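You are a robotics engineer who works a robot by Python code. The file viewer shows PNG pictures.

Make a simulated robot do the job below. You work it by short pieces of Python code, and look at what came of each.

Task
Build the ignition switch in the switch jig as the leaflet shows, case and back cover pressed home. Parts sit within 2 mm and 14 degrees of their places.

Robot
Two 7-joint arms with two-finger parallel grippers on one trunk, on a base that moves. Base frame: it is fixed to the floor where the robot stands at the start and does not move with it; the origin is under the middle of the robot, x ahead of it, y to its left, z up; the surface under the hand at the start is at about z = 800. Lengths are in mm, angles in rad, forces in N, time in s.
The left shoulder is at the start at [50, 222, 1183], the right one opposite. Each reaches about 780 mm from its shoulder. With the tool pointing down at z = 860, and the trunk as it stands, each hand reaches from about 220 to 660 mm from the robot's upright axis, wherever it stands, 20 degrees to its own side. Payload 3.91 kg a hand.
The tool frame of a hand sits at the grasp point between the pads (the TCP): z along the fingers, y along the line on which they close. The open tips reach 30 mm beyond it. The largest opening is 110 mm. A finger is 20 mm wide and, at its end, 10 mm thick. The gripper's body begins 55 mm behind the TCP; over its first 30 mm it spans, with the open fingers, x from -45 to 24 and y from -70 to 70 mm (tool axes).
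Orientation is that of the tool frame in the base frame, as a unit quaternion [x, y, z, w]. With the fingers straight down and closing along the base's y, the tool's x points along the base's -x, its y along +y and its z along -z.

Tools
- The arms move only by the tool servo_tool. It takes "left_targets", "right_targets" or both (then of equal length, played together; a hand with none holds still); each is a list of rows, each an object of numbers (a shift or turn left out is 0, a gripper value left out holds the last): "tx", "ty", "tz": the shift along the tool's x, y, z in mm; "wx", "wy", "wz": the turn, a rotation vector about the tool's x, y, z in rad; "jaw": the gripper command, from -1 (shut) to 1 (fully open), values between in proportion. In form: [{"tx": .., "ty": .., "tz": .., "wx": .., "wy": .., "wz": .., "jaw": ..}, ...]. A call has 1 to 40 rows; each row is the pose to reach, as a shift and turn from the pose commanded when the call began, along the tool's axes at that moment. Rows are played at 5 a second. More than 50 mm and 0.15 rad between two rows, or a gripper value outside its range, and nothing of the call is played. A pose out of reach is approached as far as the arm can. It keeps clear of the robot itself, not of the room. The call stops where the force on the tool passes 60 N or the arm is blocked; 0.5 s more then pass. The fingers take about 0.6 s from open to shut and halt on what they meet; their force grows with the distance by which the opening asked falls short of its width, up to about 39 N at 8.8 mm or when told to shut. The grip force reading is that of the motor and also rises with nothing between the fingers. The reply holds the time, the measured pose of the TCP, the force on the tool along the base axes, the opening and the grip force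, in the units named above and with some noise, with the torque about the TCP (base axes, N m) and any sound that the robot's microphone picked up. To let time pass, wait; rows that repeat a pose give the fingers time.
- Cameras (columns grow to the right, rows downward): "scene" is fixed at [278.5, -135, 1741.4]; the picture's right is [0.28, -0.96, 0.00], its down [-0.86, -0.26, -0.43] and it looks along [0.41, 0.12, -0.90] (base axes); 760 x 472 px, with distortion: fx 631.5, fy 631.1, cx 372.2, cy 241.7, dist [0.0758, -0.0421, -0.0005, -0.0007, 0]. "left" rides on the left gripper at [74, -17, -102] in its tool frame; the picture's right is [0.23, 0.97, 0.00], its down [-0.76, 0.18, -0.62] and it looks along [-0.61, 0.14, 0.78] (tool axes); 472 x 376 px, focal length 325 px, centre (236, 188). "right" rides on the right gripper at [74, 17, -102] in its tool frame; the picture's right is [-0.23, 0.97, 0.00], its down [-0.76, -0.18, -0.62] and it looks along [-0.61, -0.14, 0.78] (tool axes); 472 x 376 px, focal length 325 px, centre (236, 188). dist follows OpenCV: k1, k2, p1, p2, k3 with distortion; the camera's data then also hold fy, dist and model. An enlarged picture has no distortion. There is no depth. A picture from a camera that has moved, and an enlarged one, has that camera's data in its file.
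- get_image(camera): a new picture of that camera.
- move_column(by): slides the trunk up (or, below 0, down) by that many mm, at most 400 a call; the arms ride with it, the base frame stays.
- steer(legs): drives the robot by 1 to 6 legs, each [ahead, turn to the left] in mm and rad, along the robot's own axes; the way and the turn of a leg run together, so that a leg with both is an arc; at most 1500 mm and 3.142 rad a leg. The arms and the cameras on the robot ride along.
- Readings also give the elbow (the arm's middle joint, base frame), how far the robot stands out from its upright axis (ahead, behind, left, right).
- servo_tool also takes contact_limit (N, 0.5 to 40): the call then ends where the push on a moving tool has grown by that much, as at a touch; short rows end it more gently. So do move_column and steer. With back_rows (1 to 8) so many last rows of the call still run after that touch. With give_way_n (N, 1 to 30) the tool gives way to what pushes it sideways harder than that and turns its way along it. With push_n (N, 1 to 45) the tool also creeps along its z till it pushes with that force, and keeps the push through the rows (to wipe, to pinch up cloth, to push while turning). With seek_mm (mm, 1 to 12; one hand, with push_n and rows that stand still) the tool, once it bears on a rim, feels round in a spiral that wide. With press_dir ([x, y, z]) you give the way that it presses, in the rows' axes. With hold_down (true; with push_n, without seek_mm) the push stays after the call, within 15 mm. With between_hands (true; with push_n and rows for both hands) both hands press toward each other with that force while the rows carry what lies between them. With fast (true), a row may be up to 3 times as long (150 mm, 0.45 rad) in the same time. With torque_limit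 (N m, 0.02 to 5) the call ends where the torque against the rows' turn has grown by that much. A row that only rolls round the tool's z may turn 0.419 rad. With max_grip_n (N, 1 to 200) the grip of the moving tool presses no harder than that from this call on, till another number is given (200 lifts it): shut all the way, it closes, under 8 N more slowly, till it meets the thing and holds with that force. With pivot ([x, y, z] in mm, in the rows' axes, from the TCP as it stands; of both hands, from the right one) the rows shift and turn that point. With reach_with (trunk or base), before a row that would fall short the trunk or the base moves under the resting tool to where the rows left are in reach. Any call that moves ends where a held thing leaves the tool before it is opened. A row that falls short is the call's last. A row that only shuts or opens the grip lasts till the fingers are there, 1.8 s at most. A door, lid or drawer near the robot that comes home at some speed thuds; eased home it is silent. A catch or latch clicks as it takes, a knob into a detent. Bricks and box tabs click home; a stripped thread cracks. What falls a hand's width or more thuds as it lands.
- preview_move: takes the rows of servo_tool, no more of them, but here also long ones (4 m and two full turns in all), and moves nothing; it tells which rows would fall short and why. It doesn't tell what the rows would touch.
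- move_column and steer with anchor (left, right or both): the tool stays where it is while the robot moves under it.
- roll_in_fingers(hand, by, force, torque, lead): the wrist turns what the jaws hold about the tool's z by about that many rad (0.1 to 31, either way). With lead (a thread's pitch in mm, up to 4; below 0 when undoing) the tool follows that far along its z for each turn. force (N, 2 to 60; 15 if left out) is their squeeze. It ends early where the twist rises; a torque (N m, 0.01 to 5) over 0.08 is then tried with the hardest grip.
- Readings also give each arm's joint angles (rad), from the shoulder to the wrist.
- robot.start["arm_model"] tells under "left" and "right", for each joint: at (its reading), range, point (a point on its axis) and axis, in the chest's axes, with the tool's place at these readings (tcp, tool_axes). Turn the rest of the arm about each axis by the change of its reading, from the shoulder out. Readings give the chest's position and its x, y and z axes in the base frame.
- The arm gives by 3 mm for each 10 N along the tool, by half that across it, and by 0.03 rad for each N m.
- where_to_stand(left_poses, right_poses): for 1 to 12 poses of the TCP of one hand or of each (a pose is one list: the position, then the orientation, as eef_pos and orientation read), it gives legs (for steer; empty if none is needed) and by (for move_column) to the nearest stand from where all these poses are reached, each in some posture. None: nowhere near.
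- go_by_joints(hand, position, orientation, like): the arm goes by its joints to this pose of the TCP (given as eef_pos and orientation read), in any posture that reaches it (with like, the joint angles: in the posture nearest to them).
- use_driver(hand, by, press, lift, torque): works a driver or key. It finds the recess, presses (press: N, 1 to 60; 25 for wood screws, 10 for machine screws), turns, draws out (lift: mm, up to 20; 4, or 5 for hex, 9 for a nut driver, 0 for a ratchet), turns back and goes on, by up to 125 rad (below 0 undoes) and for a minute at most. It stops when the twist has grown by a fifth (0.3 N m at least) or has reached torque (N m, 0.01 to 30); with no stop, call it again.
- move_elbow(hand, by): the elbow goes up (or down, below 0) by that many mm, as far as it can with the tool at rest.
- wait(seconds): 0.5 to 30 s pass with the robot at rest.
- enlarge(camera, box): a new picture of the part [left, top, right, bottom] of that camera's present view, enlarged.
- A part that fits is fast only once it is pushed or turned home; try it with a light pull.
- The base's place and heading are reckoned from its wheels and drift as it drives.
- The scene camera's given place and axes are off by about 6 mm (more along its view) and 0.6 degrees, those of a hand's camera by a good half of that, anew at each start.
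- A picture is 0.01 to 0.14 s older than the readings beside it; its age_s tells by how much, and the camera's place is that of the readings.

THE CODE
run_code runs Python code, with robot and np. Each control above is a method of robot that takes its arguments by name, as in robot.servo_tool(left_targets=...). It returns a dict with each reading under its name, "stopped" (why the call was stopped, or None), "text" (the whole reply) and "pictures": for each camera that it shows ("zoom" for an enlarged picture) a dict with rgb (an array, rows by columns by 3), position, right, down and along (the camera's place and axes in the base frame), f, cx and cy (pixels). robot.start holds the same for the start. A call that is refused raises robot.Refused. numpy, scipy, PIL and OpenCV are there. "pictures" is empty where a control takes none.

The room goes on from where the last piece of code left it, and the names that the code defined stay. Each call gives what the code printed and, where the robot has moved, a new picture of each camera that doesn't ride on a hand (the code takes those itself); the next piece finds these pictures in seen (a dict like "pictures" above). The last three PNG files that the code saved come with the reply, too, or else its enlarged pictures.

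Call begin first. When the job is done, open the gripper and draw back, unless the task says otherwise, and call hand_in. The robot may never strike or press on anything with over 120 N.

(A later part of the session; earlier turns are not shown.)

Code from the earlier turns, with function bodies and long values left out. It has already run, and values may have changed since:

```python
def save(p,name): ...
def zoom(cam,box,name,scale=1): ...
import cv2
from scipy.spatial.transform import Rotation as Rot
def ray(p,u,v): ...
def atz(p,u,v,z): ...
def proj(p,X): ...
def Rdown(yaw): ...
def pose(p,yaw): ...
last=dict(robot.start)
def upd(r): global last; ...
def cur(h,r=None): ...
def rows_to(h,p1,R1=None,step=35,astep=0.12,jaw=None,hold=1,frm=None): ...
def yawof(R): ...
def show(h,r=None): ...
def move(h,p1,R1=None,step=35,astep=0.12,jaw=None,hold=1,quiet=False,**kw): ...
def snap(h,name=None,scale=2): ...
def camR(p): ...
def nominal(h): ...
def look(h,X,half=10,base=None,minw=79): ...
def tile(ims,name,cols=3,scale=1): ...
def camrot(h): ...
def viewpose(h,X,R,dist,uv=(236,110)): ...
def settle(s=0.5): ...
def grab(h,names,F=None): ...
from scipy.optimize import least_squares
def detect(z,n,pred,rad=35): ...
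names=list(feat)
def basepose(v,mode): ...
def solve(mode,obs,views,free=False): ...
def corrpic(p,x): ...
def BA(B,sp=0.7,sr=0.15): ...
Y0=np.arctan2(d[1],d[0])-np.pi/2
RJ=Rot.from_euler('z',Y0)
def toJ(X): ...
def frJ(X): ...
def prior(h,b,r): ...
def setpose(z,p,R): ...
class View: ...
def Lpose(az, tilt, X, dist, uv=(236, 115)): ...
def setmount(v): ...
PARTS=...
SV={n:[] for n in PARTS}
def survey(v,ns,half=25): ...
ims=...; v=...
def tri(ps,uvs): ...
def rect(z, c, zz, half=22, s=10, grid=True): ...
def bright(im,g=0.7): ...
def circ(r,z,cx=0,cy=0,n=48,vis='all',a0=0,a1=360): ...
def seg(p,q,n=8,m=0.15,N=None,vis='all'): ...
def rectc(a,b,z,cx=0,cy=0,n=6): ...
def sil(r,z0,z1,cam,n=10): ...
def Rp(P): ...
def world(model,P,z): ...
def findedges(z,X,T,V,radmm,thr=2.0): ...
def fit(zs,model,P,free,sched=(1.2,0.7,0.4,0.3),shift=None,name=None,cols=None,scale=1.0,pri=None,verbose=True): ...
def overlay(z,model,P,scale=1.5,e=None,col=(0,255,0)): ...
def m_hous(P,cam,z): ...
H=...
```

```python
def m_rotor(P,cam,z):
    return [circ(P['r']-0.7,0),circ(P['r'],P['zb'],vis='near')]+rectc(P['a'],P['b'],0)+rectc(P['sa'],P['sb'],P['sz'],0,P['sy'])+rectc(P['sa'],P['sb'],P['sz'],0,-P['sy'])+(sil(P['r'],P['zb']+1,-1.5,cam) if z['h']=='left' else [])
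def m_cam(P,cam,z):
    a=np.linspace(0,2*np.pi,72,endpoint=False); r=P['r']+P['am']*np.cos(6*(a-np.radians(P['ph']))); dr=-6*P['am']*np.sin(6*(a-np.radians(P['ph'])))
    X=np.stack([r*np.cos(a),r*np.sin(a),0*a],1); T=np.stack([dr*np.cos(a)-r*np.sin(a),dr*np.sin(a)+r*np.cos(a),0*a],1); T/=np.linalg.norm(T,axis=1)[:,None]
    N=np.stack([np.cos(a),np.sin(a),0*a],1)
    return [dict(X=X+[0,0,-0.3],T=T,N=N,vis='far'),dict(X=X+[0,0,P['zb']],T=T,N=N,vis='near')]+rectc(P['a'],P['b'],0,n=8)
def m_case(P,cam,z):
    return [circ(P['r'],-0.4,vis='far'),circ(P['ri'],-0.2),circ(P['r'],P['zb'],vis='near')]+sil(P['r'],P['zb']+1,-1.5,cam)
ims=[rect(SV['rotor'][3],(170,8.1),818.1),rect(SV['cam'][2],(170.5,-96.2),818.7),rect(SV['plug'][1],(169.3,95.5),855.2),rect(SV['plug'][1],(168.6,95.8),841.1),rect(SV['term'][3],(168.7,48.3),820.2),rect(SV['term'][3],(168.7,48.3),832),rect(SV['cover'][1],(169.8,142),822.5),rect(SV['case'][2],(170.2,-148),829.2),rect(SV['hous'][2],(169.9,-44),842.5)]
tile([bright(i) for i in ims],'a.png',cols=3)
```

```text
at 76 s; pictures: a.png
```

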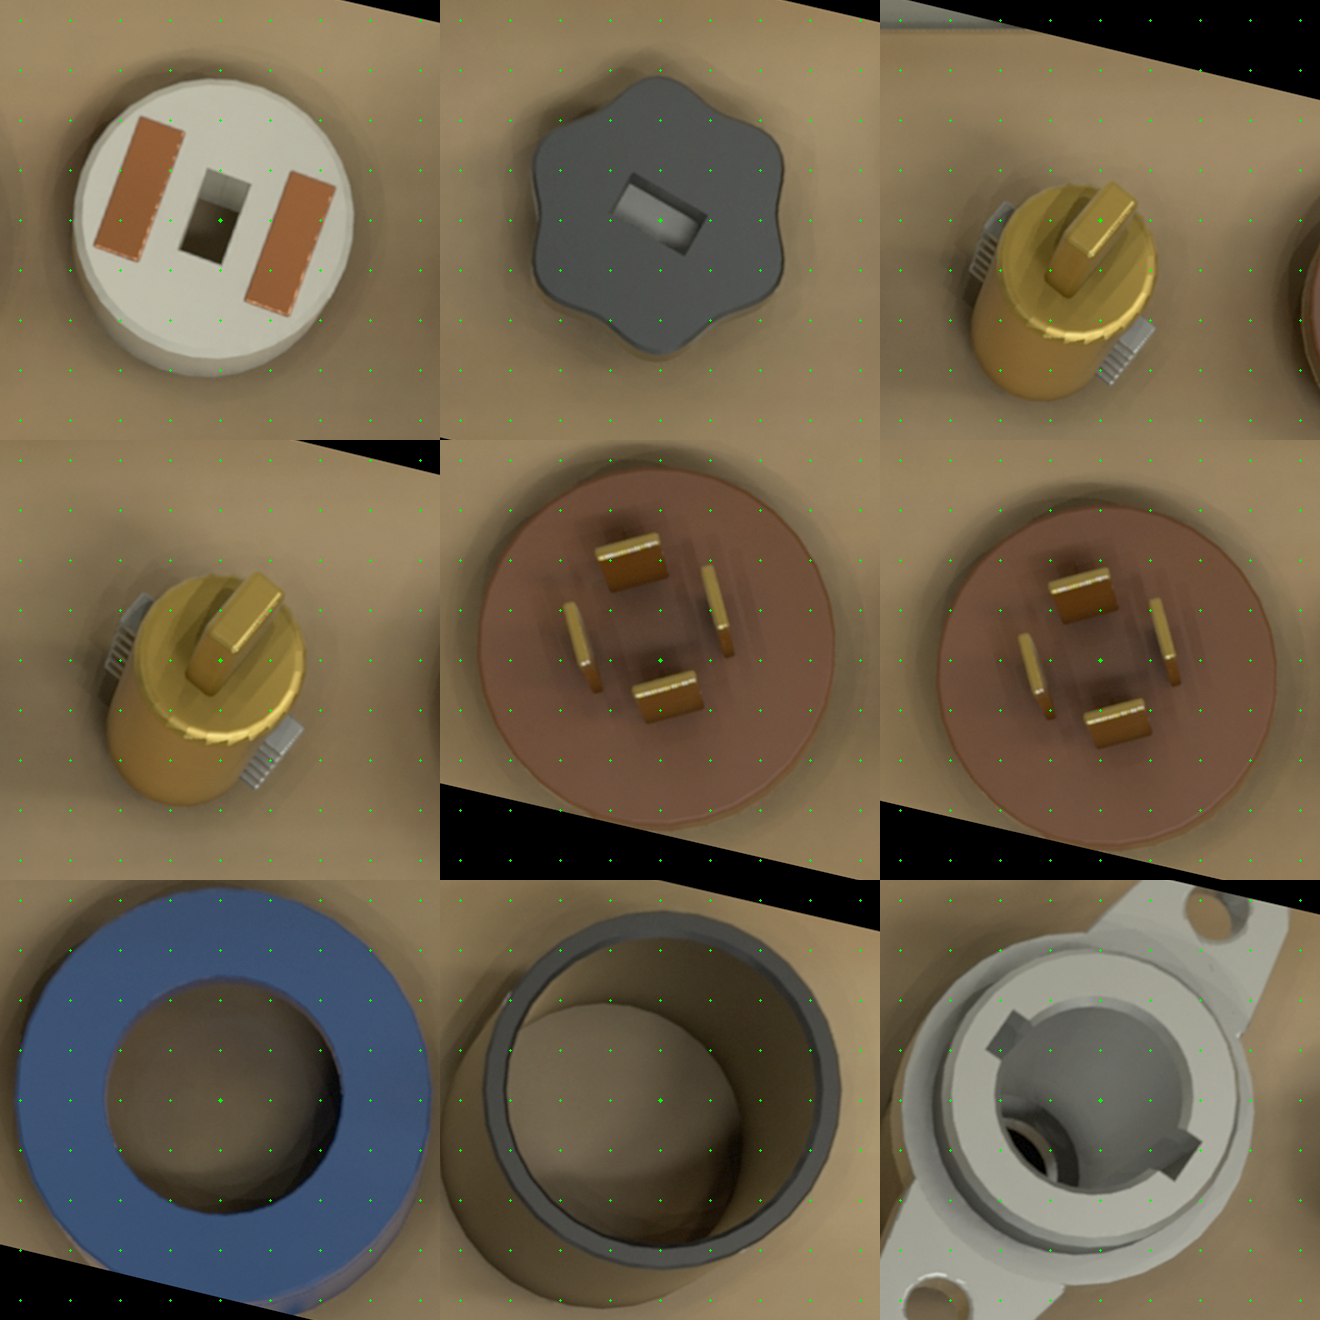

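```python
RO=fit(SV['rotor'],m_rotor,dict(x=170.1,y=8.2,z=818.3,yaw=-20,r=14,zb=-11,a=8.6,b=4.6,sa=14,sb=4.8,sy=8,sz=0.2),['x','y','z','yaw','r','zb','a','b','sa','sb','sy'],shift=[.4,.2,.2,.7],name='a.png',scale=1.2,cols=4)
CA=fit(SV['cam'],m_cam,dict(x=170.5,y=-96.2,z=818.7,yaw=60,r=13,am=1,ph=0,zb=-4,a=8.6,b=4.6),['x','y','z','yaw','r','am','ph','zb','a','b'],shift=[.4,.2,.7],name='b.png',scale=1.2,cols=3)
CS=fit(SV['case'],m_case,dict(x=170.2,y=-148,z=829.3,r=18,ri=15.5,zb=-22),['x','y','z','r','ri','zb'],shift=[.4,.2,.7],name='c.png',scale=1.2,cols=3)
```

```text
{'x': 170.23, 'y': 8.04, 'z': 818.02, 'yaw': -20.0, 'r': 13.91, 'zb': -11.09, 'a': 8.6, 'b': 4.57, 'sa': 14.02, 'sb': 4.9, 'sy': 8.0} med 0.038 n 570 shift [-0.41 -0.15 -0.05 -0.07  0.05  0.   -0.61  0.07]
{'x': 170.52, 'y': -96.09, 'z': 818.8, 'yaw': 60.34, 'r': 12.83, 'am': 0.96, 'ph': -0.43, 'zb': -4.75, 'a': 8.45, 'b': 4.48} med 0.066 n 290 shift [-0.4   0.02 -0.    0.01  0.01 -0.6 ]
{'x': 169.77, 'y': -147.77, 'z': 830.2, 'r': 17.85, 'ri': 15.29, 'zb': -23.73} med 0.068 n 340 shift [ 0.05 -0.12  0.04 -0.   -0.27 -1.23]
at 76 s; pictures: b.png, c.png
```

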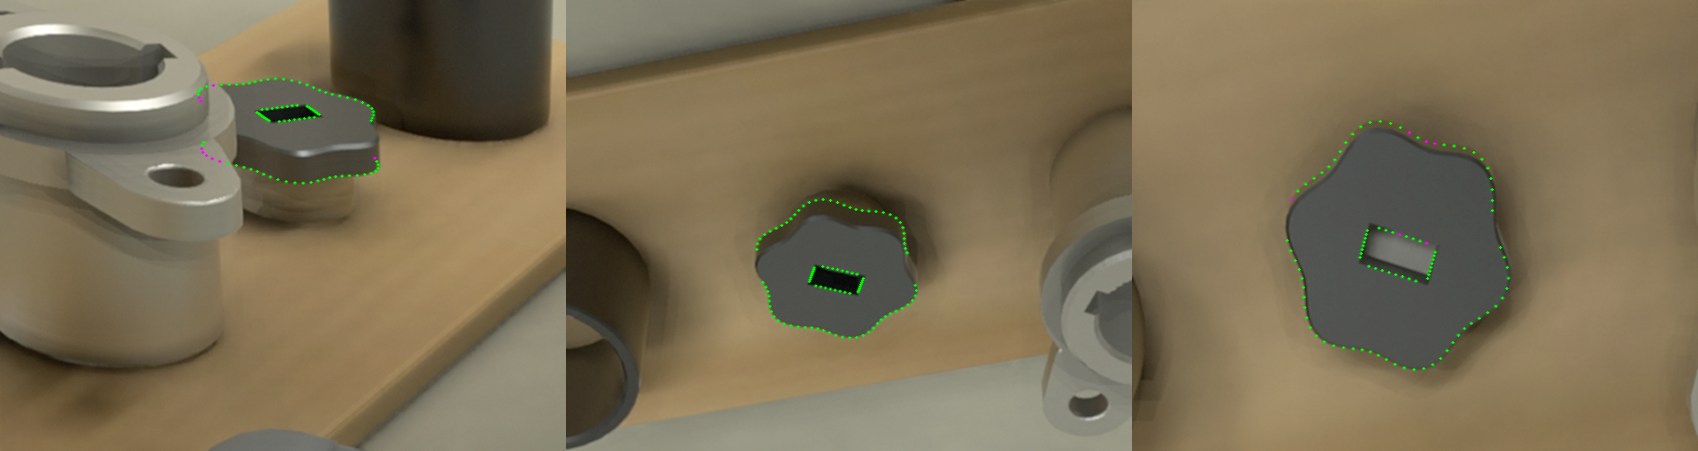

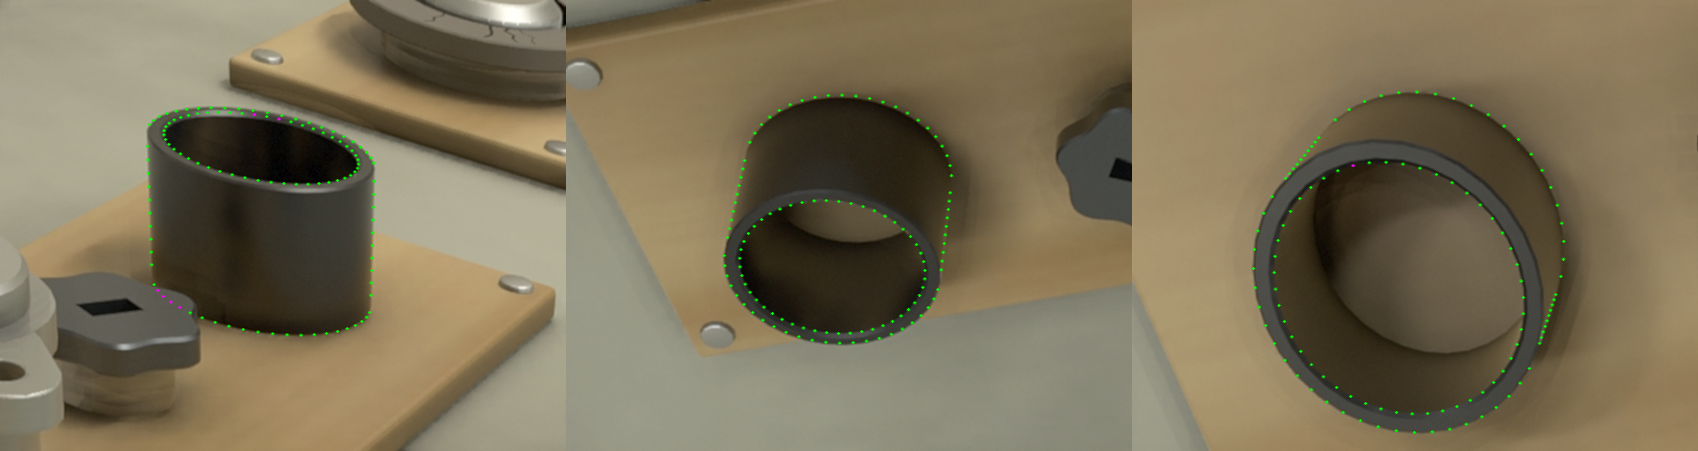

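```python
def RY(yaw): return Rdown(Y0+np.radians(yaw))
def jw(w): return float(np.clip(w/55-1,-1,1))
move('right',frJ([0,0,960]),RY(-45),jaw=jw(36))
move('right',frJ([0,0,893]),RY(-90))
vr=View('right',use=names); vl=View('left',use=names,wait=0)
t,Rt=vr.tcp(); print(toJ(t),np.degrees(yawof(Rt)),np.degrees(Y0))
zr=vr.look(t+[0,0,-25],35); zl=vl.look(t+[0,0,-20],35)
save(vr.raw,'c.png')
tile([bright(zr['rgb']),bright(zl['rgb'])],'a.png',cols=2,scale=1.7)
tile([vr.raw['rgb'],vl.raw['rgb']],'c.png',cols=2,scale=1.5)
```

```text
right p [591.5  -7.4 960. ] rv(deg) [  0.    -0.72 -58.05] F [-0.7, 0.5, -0.2] M [0.01, -0.02, 0.0] open 35.8 gf 0.2 stop None t 77.7
right p [588.3  -9.3 892.2] rv(deg) [  -0.39    0.13 -102.34] F [0.1, 0.3, 0.0] M [0.01, 0.01, -0.02] open 35.8 gf 0.1 stop None t 79.5
 loc right good 5 of 8 dp [ 0.2   0.17 -1.26] dr [-0.02 -0.04  0.02] {'r1': 11.6, 'pL': 4.3, 'l1': 29.1}
 loc left good 7 of 8 dp [0.   0.08 0.15] dr [ 0.02 -0.05 -0.04] {'pL': 3.3}
[ -1.33   0.55 890.87] [  -0.26    0.23 -102.09] -12.532112045352383
at 80 s; pictures: scene, a.png, c.png
```

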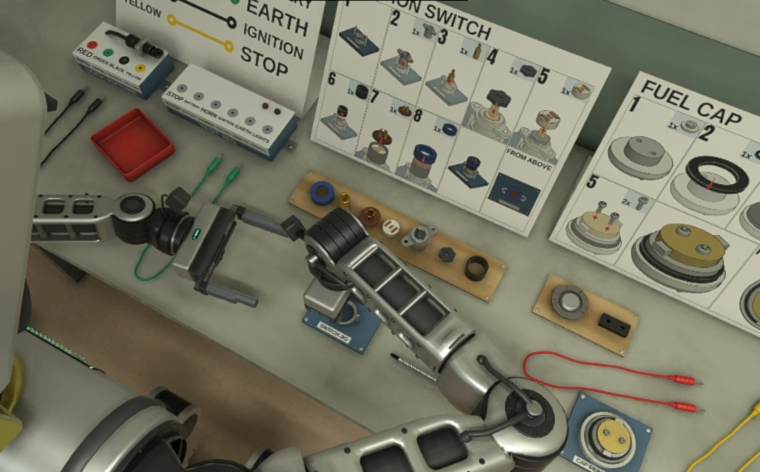

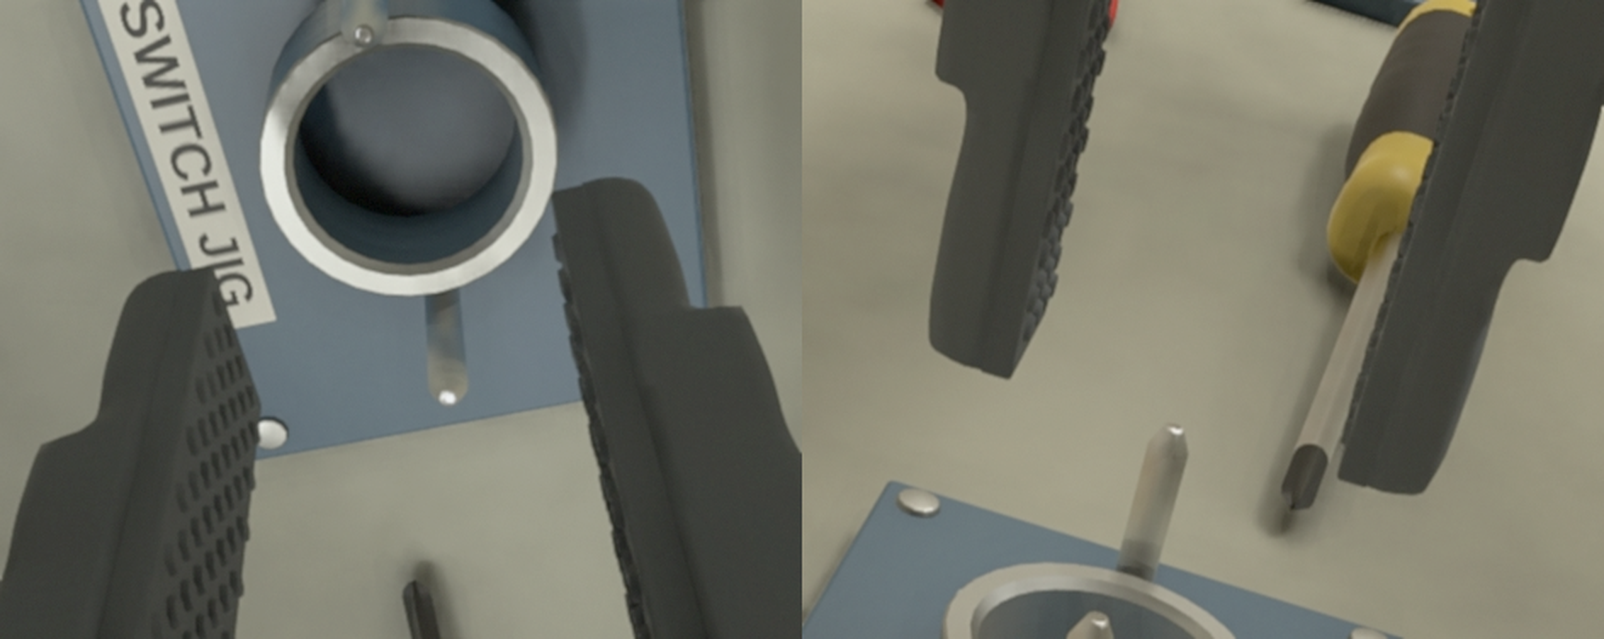

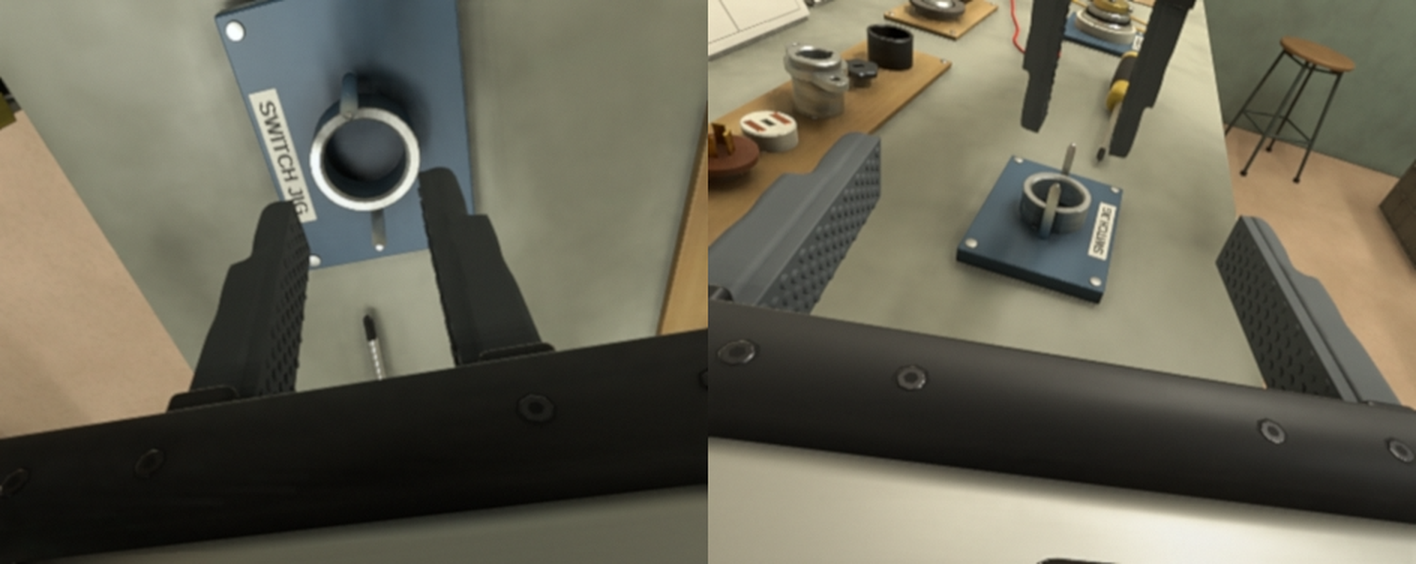

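```python
A,e=tri([zr,zl],[(125.3,157.6),(315.9,281.2)]); print(A,e, Rt.inv().apply(frJ(A)-t))
Bq,e=tri([zr,zl],[(325.3,111.8),(122.4,222.4)]); print(Bq,e, Rt.inv().apply(frJ(Bq)-t))
C=atz(zr,153.5,240,(A[2]+Bq[2])/2); print(toJ(C),Rt.inv().apply(C-t))
def m_ring(P,cam,z):
    return [circ(P['r'],-0.3,vis='far'),circ(P['ri'],0),circ(P['r'],P['zb'],vis='near')]
zs=[vr.look(frJ([0,0,822]),26),vl.look(frJ([0,0,825]),26)]
RG=fit(zs,m_ring,dict(x=0,y=0,z=826.7,r=20,ri=16.5,zb=-16),['x','y','z','r','ri'],name='a.png',scale=1.7)
```

```text
[-20.62   9.22 861.85] [0.05 0.05] [  8.85 -19.07  29.11]
[ 17.14  10.31 862.1 ] [0.13 0.13] [ 9.64 18.7  28.67]
[-20.55  -9.95 861.97] [-10.32 -19.14  29.  ]
{'x': 0.09, 'y': 0.15, 'z': 826.49, 'r': 19.77, 'ri': 16.57} med 0.036 n 184 shift [-0.  0. -0. -0.]
at 80 s; pictures: a.png
```

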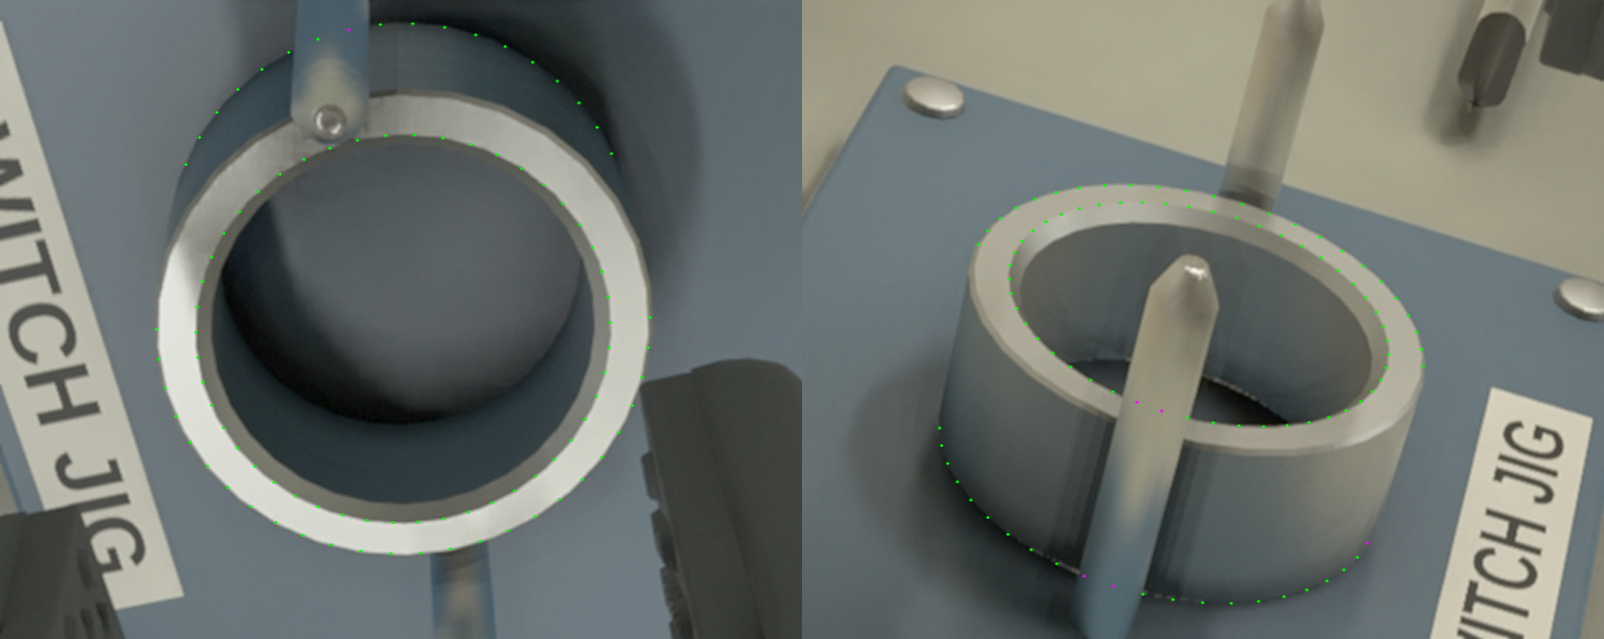

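```python
def toolyaw(R): 
    x=(RJ.inv()*R).apply([0,1,0]); return np.degrees(np.arctan2(-x[0],x[1]))
def rel(h,d=(0,0,0),dyaw=0,dR=None,step=35,hold=1,jaw=None,quiet=False,**kw):
    p,R=cur(h); R1=Rot.from_euler('z',np.radians(dyaw))*R
    if dR is not None: R1=Rot.from_rotvec(RJ.apply(np.radians(dR)))*R1
    return move(h,p+RJ.apply(d),R1,step=step,hold=hold,jaw=jaw,quiet=quiet,**kw)
def tiltof(R):
    z=(RJ.inv()*R).apply([0,0,-1]); return np.degrees(np.array([-z[1],z[0]]))
def fingers_occ(t,Rt,w):
    boxes=[]
    for s in (1,-1):
        boxes.append((np.array([-11,w/2-0.5 if s>0 else -w/2-12,0]),np.array([11,w/2+12 if s>0 else -w/2+0.5,30])))
        boxes.append((np.array([-12,w/2-0.5 if s>0 else -w/2-17,-60]),np.array([12,w/2+17 if s>0 else -w/2+0.5,3])))
    boxes.append((np.array([-45,-75,-90]),np.array([26,75,-53])))
    def mk(cam):
        def occ(X):
            o=Rt.inv().apply(X-t); d=Rt.inv().apply(cam-t)-o; out=np.zeros(len(X),bool)
            for lo,hi in boxes:
                a=(lo-o)/(d+1e-9); b=(hi-o)/(d+1e-9)
                t0=np.minimum(a,b).max(1); t1=np.maximum(a,b).min(1)
                out|=(t1>np.maximum(t0,0))&(t0<1)
            return out
        return occ
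    return mk
def lookJ(v,X,half,tool=None):
    z=v.look(frJ(X),half)
    if tool is None and v.h=='right': tool=v.tcp()
    if tool is not None: z['occ']=fingers_occ(*tool,last['right_opening'])(z['position'])
    return z
def aim(model,P,half,dz=-3,free=('x','y','yaw'),name='a.png',sched=(2,1.2,0.6,0.3)):
    v=View('right',loc=False); z=lookJ(v,[P['x'],P['y'],P['z']+dz],half)
    Q=fit([z],model,P,list(free),sched=sched,name=name,scale=1.7)
    t,Rt=v.tcp(); t=toJ(t); print(' tool',t,'yaw',round(toolyaw(Rt),2),'tilt',tiltof(Rt),' part-tool',np.array([Q['x'],Q['y']])-t[:2])
    return Q,t,Rt,v
def m_hous(P,cam,z):
    return [circ(14.2,0.7),circ(10.2,0.7,a0=20+90,a1=160+90,n=20),circ(10.2,0.7,a0=200+90,a1=340+90,n=20),circ(P['rh'],P['zf'],25,0,n=24),circ(P['rh'],P['zf'],-25,0,n=24),
            circ(P['rf'],P['zf'],n=14,a0=50,a1=130),circ(P['rf'],P['zf'],n=14,a0=230,a1=310)]+([circ(P['rc'],P['zb'],vis='near')]+sil(P['rc'],P['zb']+2,-14,cam) if z['h']=='left' else [])
move('right',frJ([0,0,950]),RY(-80),jaw=jw(50))
move('right',frJ([H['x'],H['y'],950]),RY(H['yaw']))
move('right',frJ([H['x'],H['y'],885]),RY(H['yaw']))
Q,t,Rt,v=aim(m_hous,H,32)
```

```text
right p [591.8  -9.  949. ] rv(deg) [  0.     0.13 -92.84] F [-0.4, -0.7, 0.3] M [-0.02, 0.0, 0.0] open 49.8 gf 0.0 stop None t 80.9
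right p [746.1 -89.6 950.2] rv(deg) [ -0.12   0.24 -47.54] F [0.4, 0.8, 0.0] M [-0.02, 0.0, -0.03] open 49.8 gf 0.1 stop None t 83.0
right p [746.3 -90.5 884.9] rv(deg) [  0.35  -0.24 -47.54] F [-0.4, 0.1, -0.8] M [0.01, 0.01, -0.01] open 49.8 gf 0.1 stop None t 83.8
{'x': 170.34, 'y': -44.69, 'yaw': -35.06} med 0.057 n 157 shift [0. 0.]
 tool [169.63 -45.95 884.92] yaw -35.04 tilt [ 0.29 -0.23]  part-tool [0.71 1.26]
at 84 s; pictures: scene, a.png
```

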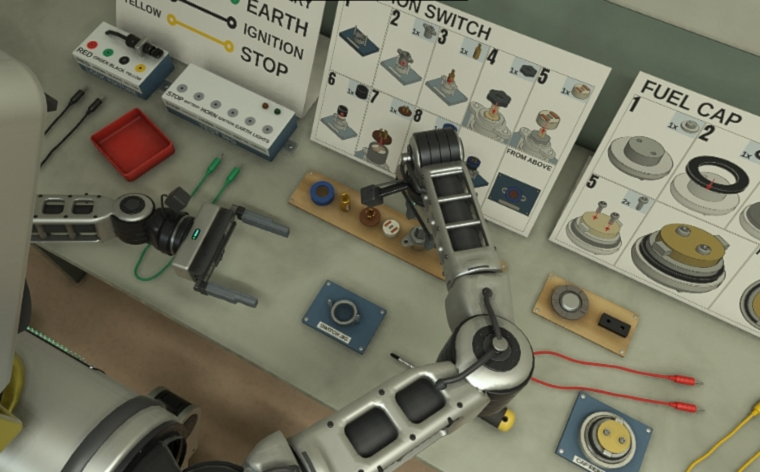

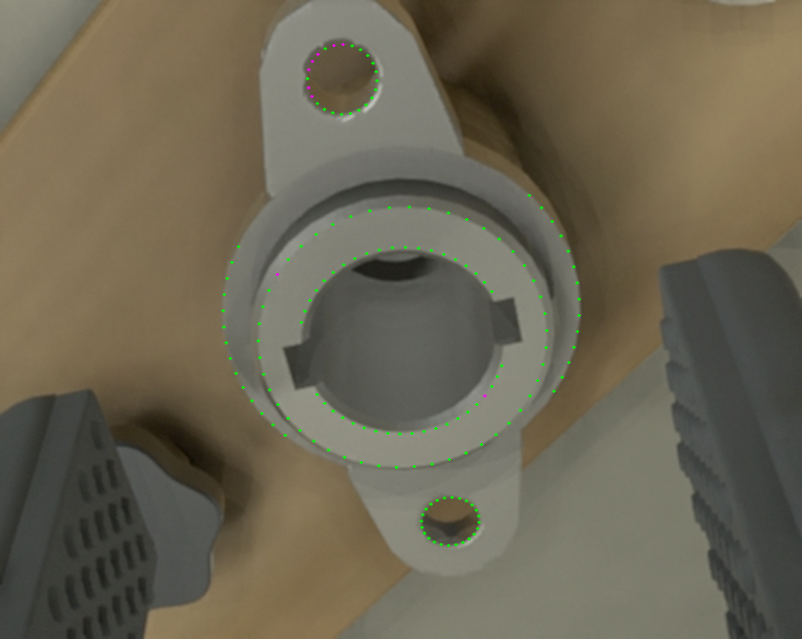

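```python
def fixto(t,Rt,tgt,yaw,**kw):
    # relative move from the seen tool pose (t in J, Rt) to tgt, yaw with the tool upright
    p,R=cur('right'); D=RY(yaw)*Rt.inv()
    return move('right',p+RJ.apply(np.array(tgt)-t),D*R,**kw)
fixto(t,Rt,[Q['x'],Q['y'],858.5],Q['yaw'],contact_limit=5)
Q,t,Rt,v=aim(m_hous,Q,34)
```

```text
right p [746.7 -89.1 857.2] rv(deg) [ -0.24   0.   -47.65] F [-0.4, 0.4, -0.6] M [-0.02, -0.05, 0.0] open 49.8 gf 0.1 stop None t 85.9
{'x': 170.25, 'y': -43.45, 'yaw': -35.11} med 0.098 n 162 shift [0. 0.]
 tool [170.29 -43.69 858.01] yaw -35.09 tilt [-0.25  0.04]  part-tool [-0.04  0.24]
at 86 s; pictures: scene, a.png
```

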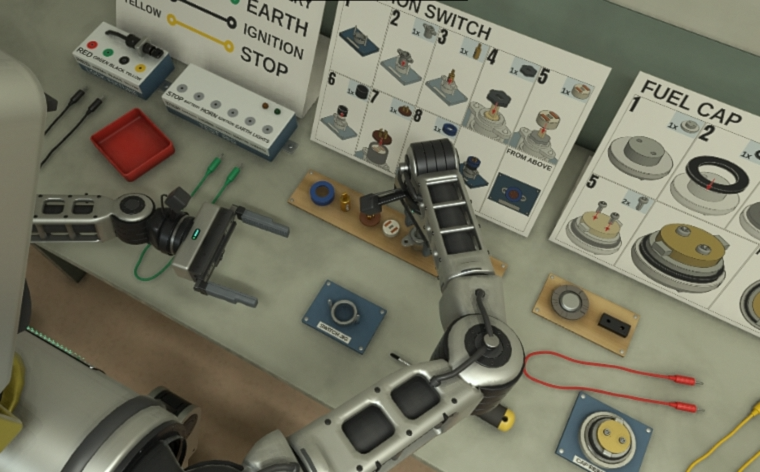

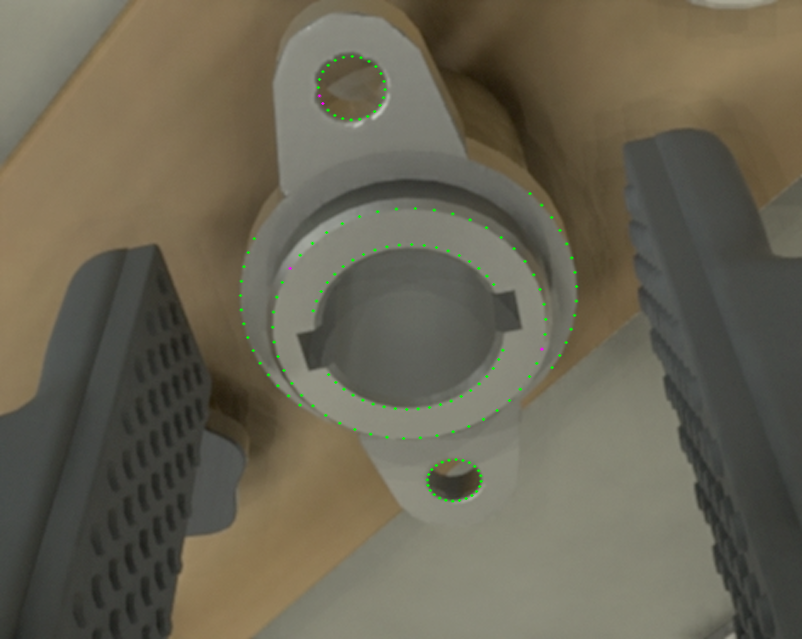

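```python
def grip(n,h='right'):
    r=upd(robot.servo_tool(**{h+'_targets':[dict(jaw=-1)]*3},max_grip_n=n)); show(h); 
    r=settle(0.6); show(h); return r
def opento(w,h='right',n=3):
    r=upd(robot.servo_tool(**{h+'_targets':[dict(jaw=jw(w))]*n})); show(h); return r
grip(25)
Q2,t,Rt,v=aim(m_hous,Q,34)
# part pose in the tool frame
def inhand(P,t,Rt):
    return dict(off=Rt.inv().apply(frJ([P['x'],P['y'],P['z']])-frJ(t)),R=Rt.inv()*RJ*Rp(P))
def predict(P,IH,t,Rt):
    Q=dict(P); X=toJ(frJ(t)+Rt.apply(IH['off'])); R=RJ.inv()*Rt*IH['R']
    zz=R.apply([0,0,1]); ax,ay=np.degrees(-zz[1]),np.degrees(zz[0])
    Rz=Rot.from_rotvec(np.radians([ax,ay,0])).inv()*R
    Q.update(x=X[0],y=X[1],z=X[2],ax=ax,ay=ay,yaw=np.degrees(Rz.as_rotvec()[2])); return Q
IH=inhand(Q2,t,Rt); print(IH['off'])
rel('right',(0,0,15),step=8); rel('right',(0,0,45))
```

```text
right p [746.8 -89.  857.6] rv(deg) [ -0.24   0.   -47.65] F [-0.1, -0.3, -0.3] M [-0.01, -0.03, -0.02] open 28.7 gf 23.1 stop None t 88.0
right p [746.8 -89.  857.6] rv(deg) [ -0.24   0.   -47.65] F [0.2, 0.1, -0.3] M [0.0, 0.04, -0.04] open 28.7 gf 22.9 stop None t 88.6
{'x': 169.97, 'y': -43.69, 'yaw': -35.33} med 0.134 n 125 shift [0. 0.]
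 tool [170.33 -43.71 858.02] yaw -35.1 tilt [-0.27  0.04]  part-tool [-0.36  0.02]
[ 0.34 -0.12 16.3 ]
right p [746.5 -88.7 874.4] rv(deg) [ -0.12   0.   -47.65] F [1.2, 0.8, -2.0] M [0.03, 0.0, 0.03] open 28.7 gf 23.3 stop None t 90.1
right p [748.2 -89.1 916.8] rv(deg) [ -0.24   0.   -47.65] F [-0.6, 0.0, -0.6] M [0.0, -0.03, 0.04] open 28.7 gf 23.1 stop None t 91.1
at 91 s; pictures: scene, a.png
```

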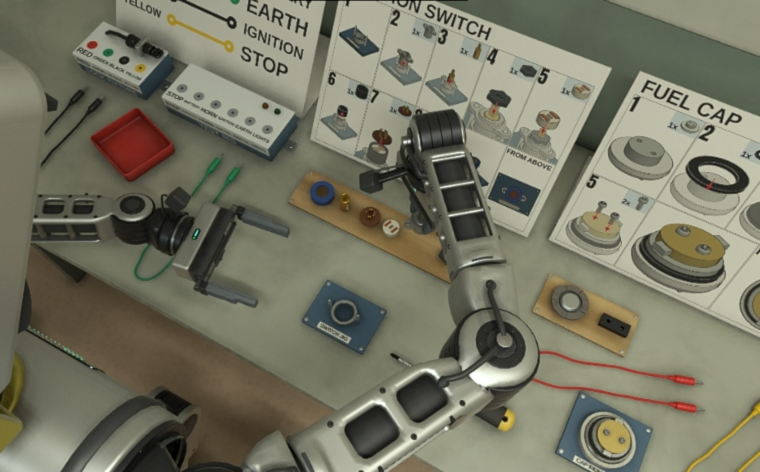

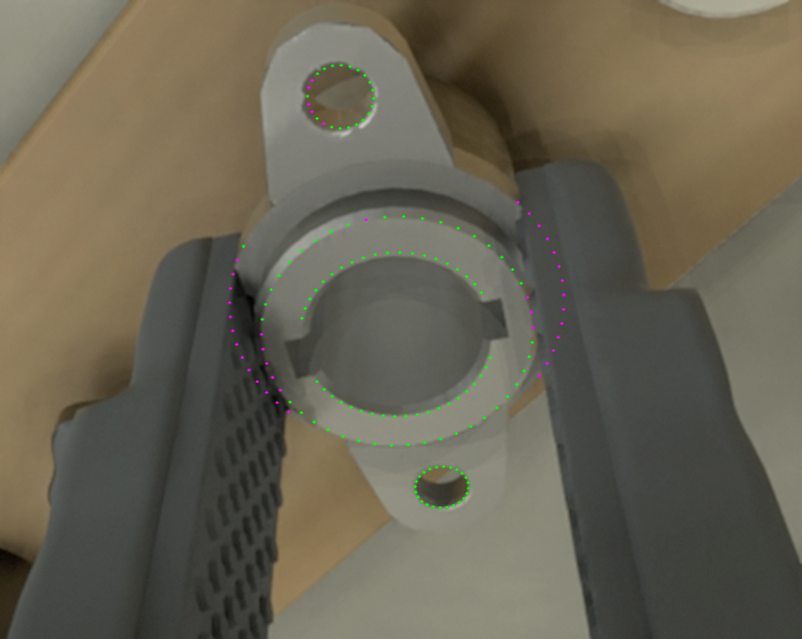

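```python
def both(model,P,half,dz=0,free=('x','y','z','yaw'),name='a.png',sched=(2,1.2,0.6,0.3),useR=None,useL=None,pri=None,halfL=None,dzL=None):
    global vr,vl,zs
    vr=View('right',use=useR); vl=View('left',use=useL,wait=0)
    tb,Rt=vr.tcp(); t=toJ(tb)
    Q=predict(P,IH,t,Rt); print(' pred',{k:round(float(Q[k]),2) for k in ('x','y','z','yaw','ax','ay')})
    zs=[lookJ(vr,[Q['x'],Q['y'],Q['z']+dz],half,(tb,Rt)),lookJ(vl,[Q['x'],Q['y'],Q['z']+(dz if dzL is None else dzL)],halfL or half,(tb,Rt))]
    Q=fit(zs,model,Q,list(free),sched=sched,name=name,scale=1.7,pri=pri)
    print(' tool',t,'yaw',round(toolyaw(Rt),2),'tilt',tiltof(Rt),'off',inhand(Q,t,Rt)['off'])
    return Q,t,Rt
move('right',frJ([0,0,925]),RY(-90),step=25)
move('right',frJ([0,0,902]),RY(-90),step=25)
Q,t,Rt=both(m_hous,Q2,34,dz=-5,dzL=-18,free=('x','y','z','yaw','ax','ay'))
tile([vr.raw['rgb'],vl.raw['rgb']],'c.png',cols=2,scale=1.5)
```

```text
right p [590.9 -10.8 925.4] rv(deg) [   0.13   -0.26 -102.5 ] F [-0.3, 0.5, -0.6] M [0.0, -0.02, 0.01] open 28.7 gf 22.9 stop None t 93.2
right p [589.9  -8.3 903.4] rv(deg) [   0.26    0.26 -102.34] F [-0.9, -0.2, -1.0] M [-0.03, 0.04, 0.06] open 28.7 gf 23.0 stop None t 93.9
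 loc right good 4 of 6 dp [-0.11 -0.45 -0.21] dr [-0.04  0.02 -0.27] {'r3': 34.2, 'l1': 48.8, 'l3': 2.2}
 loc left good 6 of 6 dp [-0.17  0.02  0.11] dr [ 0.02 -0.04  0.04] {}
 pred {'x': -1.09, 'y': 0.57, 'z': 886.92, 'yaw': -90.35, 'ax': 0.45, 'ay': -0.21}
{'x': -1.22, 'y': 0.44, 'z': 886.79, 'yaw': -89.79, 'ax': 0.7, 'ay': -0.09} med 0.111 n 286 shift [ 0.   -0.    0.28 -0.  ]
 tool [ -0.96   0.14 903.22] yaw -90.12 tilt [0.33 0.04] off [ 0.21 -0.25 16.43]
at 95 s; pictures: scene, a.png, c.png
```

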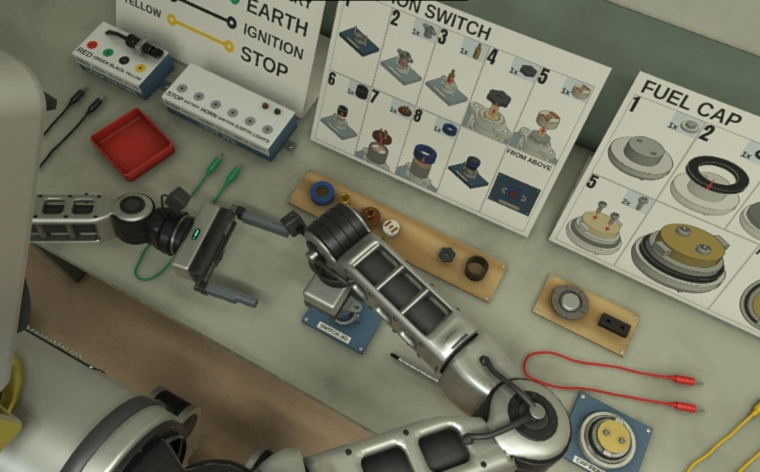

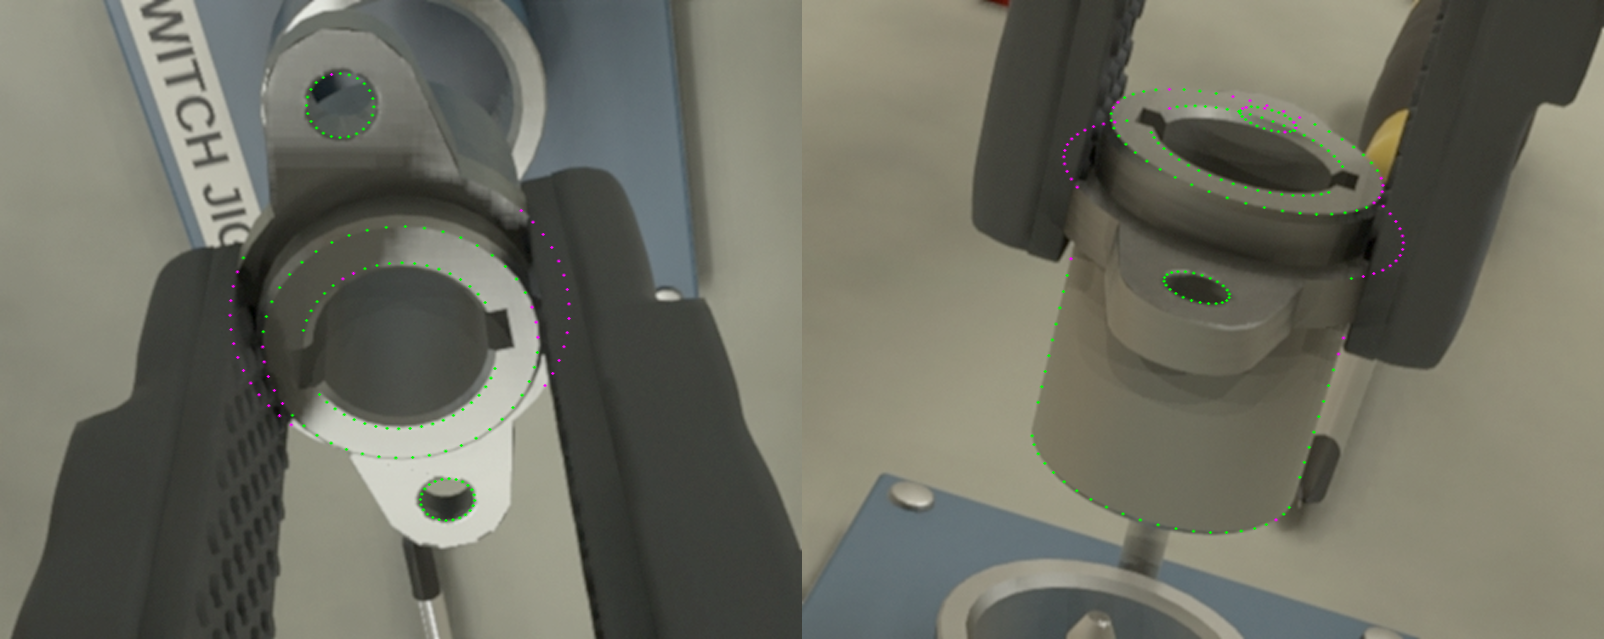

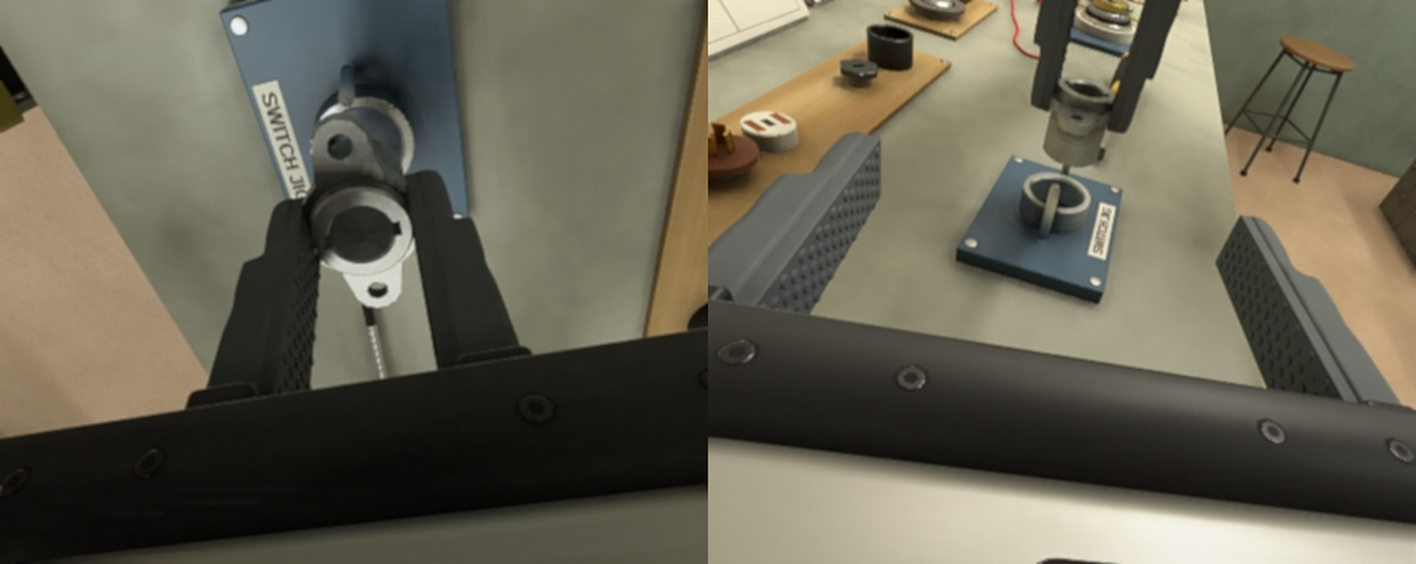

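```python
def place(Q,t,Rt,tgt,yaw,tiltgain=1.0,**kw):
    # move so that the held part's origin gets to tgt (J), upright, at yaw
    D=Rot.from_euler('z',np.radians(yaw-Q.get('yaw',0) if yaw is not None else 0))*Rot.from_rotvec(-tiltgain*np.radians([Q.get('ax',0),Q.get('ay',0),0]))
    X=np.array([Q['x'],Q['y'],Q['z']]); t1=np.array(tgt)+D.apply(t-X)
    p,R=cur('right'); print(' step',t1-t,np.degrees(D.as_rotvec()))
    return move('right',p+RJ.apply(t1-t),RJ*D*RJ.inv()*R,**kw)
IH=inhand(Q,t,Rt)
place(Q,t,Rt,[0,0,864],-90,tiltgain=0.8,contact_limit=5)
Q,t,Rt=both(m_hous,Q,36,dz=-5,dzL=-20,free=('x','y','z','yaw','ax','ay'),useR=['r2','r4','l3','l4','r3'])
```

```text
step [  1.24  -0.29 -22.79] [-0.56  0.07 -0.21]
right p [591.1 -10.3 881.1] rv(deg) [  -0.39    0.   -102.5 ] F [0.0, 0.3, -0.3] M [-0.01, 0.0, 0.03] open 28.7 gf 23.3 stop None t 95.9
 loc right good 3 of 3 dp [ 0.03  0.19 -0.54] dr [0.03 0.   0.02] {}
 loc left good 6 of 6 dp [0.   0.01 0.18] dr [ 0.04 -0.02  0.01] {}
 pred {'x': -0.14, 'y': -0.11, 'z': 863.98, 'yaw': -89.64, 'ax': 0.18, 'ay': 0.16}
{'x': -0.05, 'y': -0.21, 'z': 863.9, 'yaw': -90.28, 'ax': 0.15, 'ay': 0.08} med 0.111 n 282 shift [-0. -0. -0. -0.]
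 tool [  0.19  -0.27 880.41] yaw -89.97 tilt [-0.18  0.28] off [ 0.11 -0.17 16.5 ]
at 97 s; pictures: scene, a.png
```

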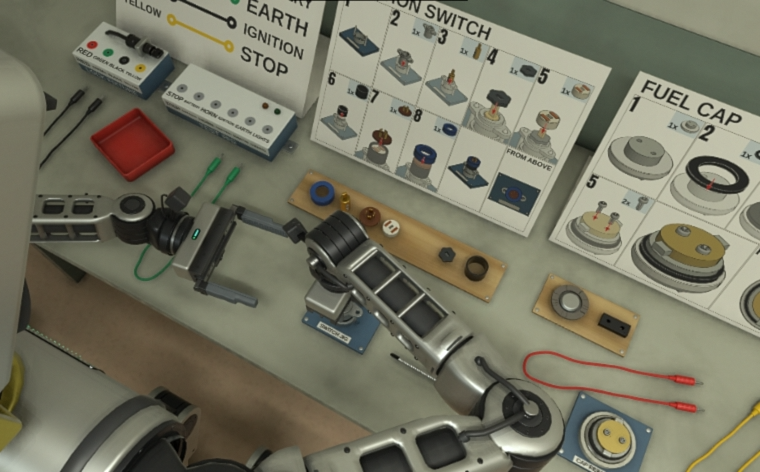

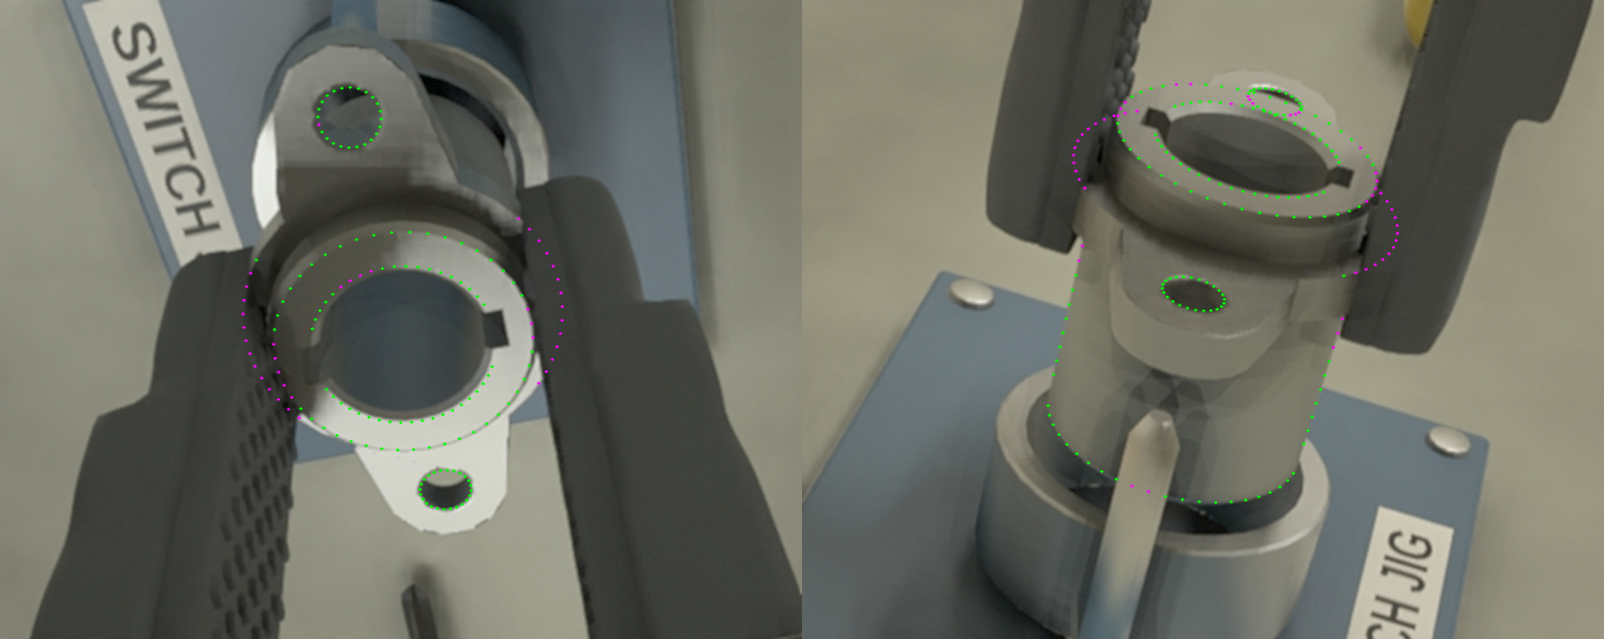

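```python
def down(mm,step=1.5,lim=5,**kw):
    n=int(np.ceil(abs(mm)/step)); rows=[dict(tz=float(mm*(i+1)/n)) for i in range(n)]+[dict(tz=float(mm))]
    r=upd(robot.servo_tool(right_targets=rows,contact_limit=lim,**kw)); show('right'); 
    extra=[l for l in r['text'].split('\n') if any(k in l.lower() for k in ('sound','heard','click','thud','stop','seek','felt'))]
    if extra: print('  ',extra)
    return r
down(8); down(8); r=down(5,step=0.7)
print(r['text'])
Q,t,Rt=both(m_hous,Q,36,dz=-5,dzL=-15,free=('x','y','z','yaw'),useR=['r2','r4','l3','l4'])
```

```text
right p [590.4  -9.1 872. ] rv(deg) [  -0.26   -0.13 -102.34] F [0.9, -0.3, -1.1] M [-0.01, -0.06, -0.05] open 28.7 gf 23.2 stop None t 98.2
right p [590.3  -9.7 864.4] rv(deg) [  -0.26   -0.13 -102.34] F [1.8, -0.5, -1.2] M [0.0, -0.04, -0.05] open 28.7 gf 23.6 stop None t 99.9
right p [590.1  -9.1 863.4] rv(deg) [  -0.39    0.   -102.34] F [-0.1, -0.4, -0.1] M [0.04, -0.05, 0.03] open 28.7 gf 23.7 stop stopped in row 9 (right hand): the force on the tool changed by as much as was asked; the commanded pose now lies on the row's line, as far along as the tool got t 102.2
   ["stopped in row 9 (right hand): the force on the tool changed by as much as was asked; the commanded pose now lies on the row's line, as far along as the tool got"]
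time: 102.2
left_eef_pos: [607.4, 134.0, 893.3]
left_orientation: [-0.506, 0.528, -0.47, -0.494]
left_wrist_force: [0.2, -0.5, -0.1]
left_moment: [-0.02, 0.02, 0.0]
left_opening: 110.1
left_gripper_force: 0.1
left_joint angles: [0.429, 0.721, -1.108, 1.827, 2.475, -0.433, 1.326]
left_elbow: [498.9, 580.0, 970.6]
right_eef_pos: [590.1, -9.1, 863.4]
right_orientation: [0.779, 0.627, -0.003, 0.0]
right_wrist_force: [-0.1, -0.4, -0.1]
right_moment: [0.04, -0.05, 0.03]
right_opening: 28.7
right_gripper_force: 23.7
right_joint angles: [1.155, 0.766, -1.529, 1.993, -1.944, 1.477, -0.326]
right_elbow: [424.6, -242.5, 1087.1]
right joints allow a turn about the tool's z of: [3.665, -2.793]
trunk travel left (down, up): [-422.0, 60.0]
robot x, y, heading: [264.2, 212.9, -0.212]
stands out: [426.0, 293.0, 476.0, 473.0]
chest position: [260.7, 214.7, 1180.2]
chest axes: [[0.9775, -0.2111, 0.0], [0.2111, 0.9775, 0.0], [0.0, 0.0, 1.0]]
stopped in row 9 (right hand): the force on the tool changed by as much as was asked; the commanded pose now lies on the row's line, as far along as the tool got
 loc right good 2 of 3 dp [-0.11  0.48  0.54] dr [-0.    0.03 -0.06] {'r2': 4.1}
 loc left good 6 of 6 dp [-0.17 -0.06  0.21] dr [ 0.04 -0.04  0.04] {'r2': 2.1}
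 pred {'x': -0.17, 'y': 0.85, 'z': 846.64, 'yaw': -89.62, 'ax': 0.07, 'ay': 0.08}
{'x': -0.35, 'y': 0.21, 'z': 845.47, 'yaw': -89.79} med 0.121 n 264 shift [-0. -0. -0. -0.]
 tool [  0.15   0.73 863.07] yaw -89.94 tilt [-0.3  0.2] off [-0.42 -0.43 17.61]
at 103 s; pictures: scene, a.png
```

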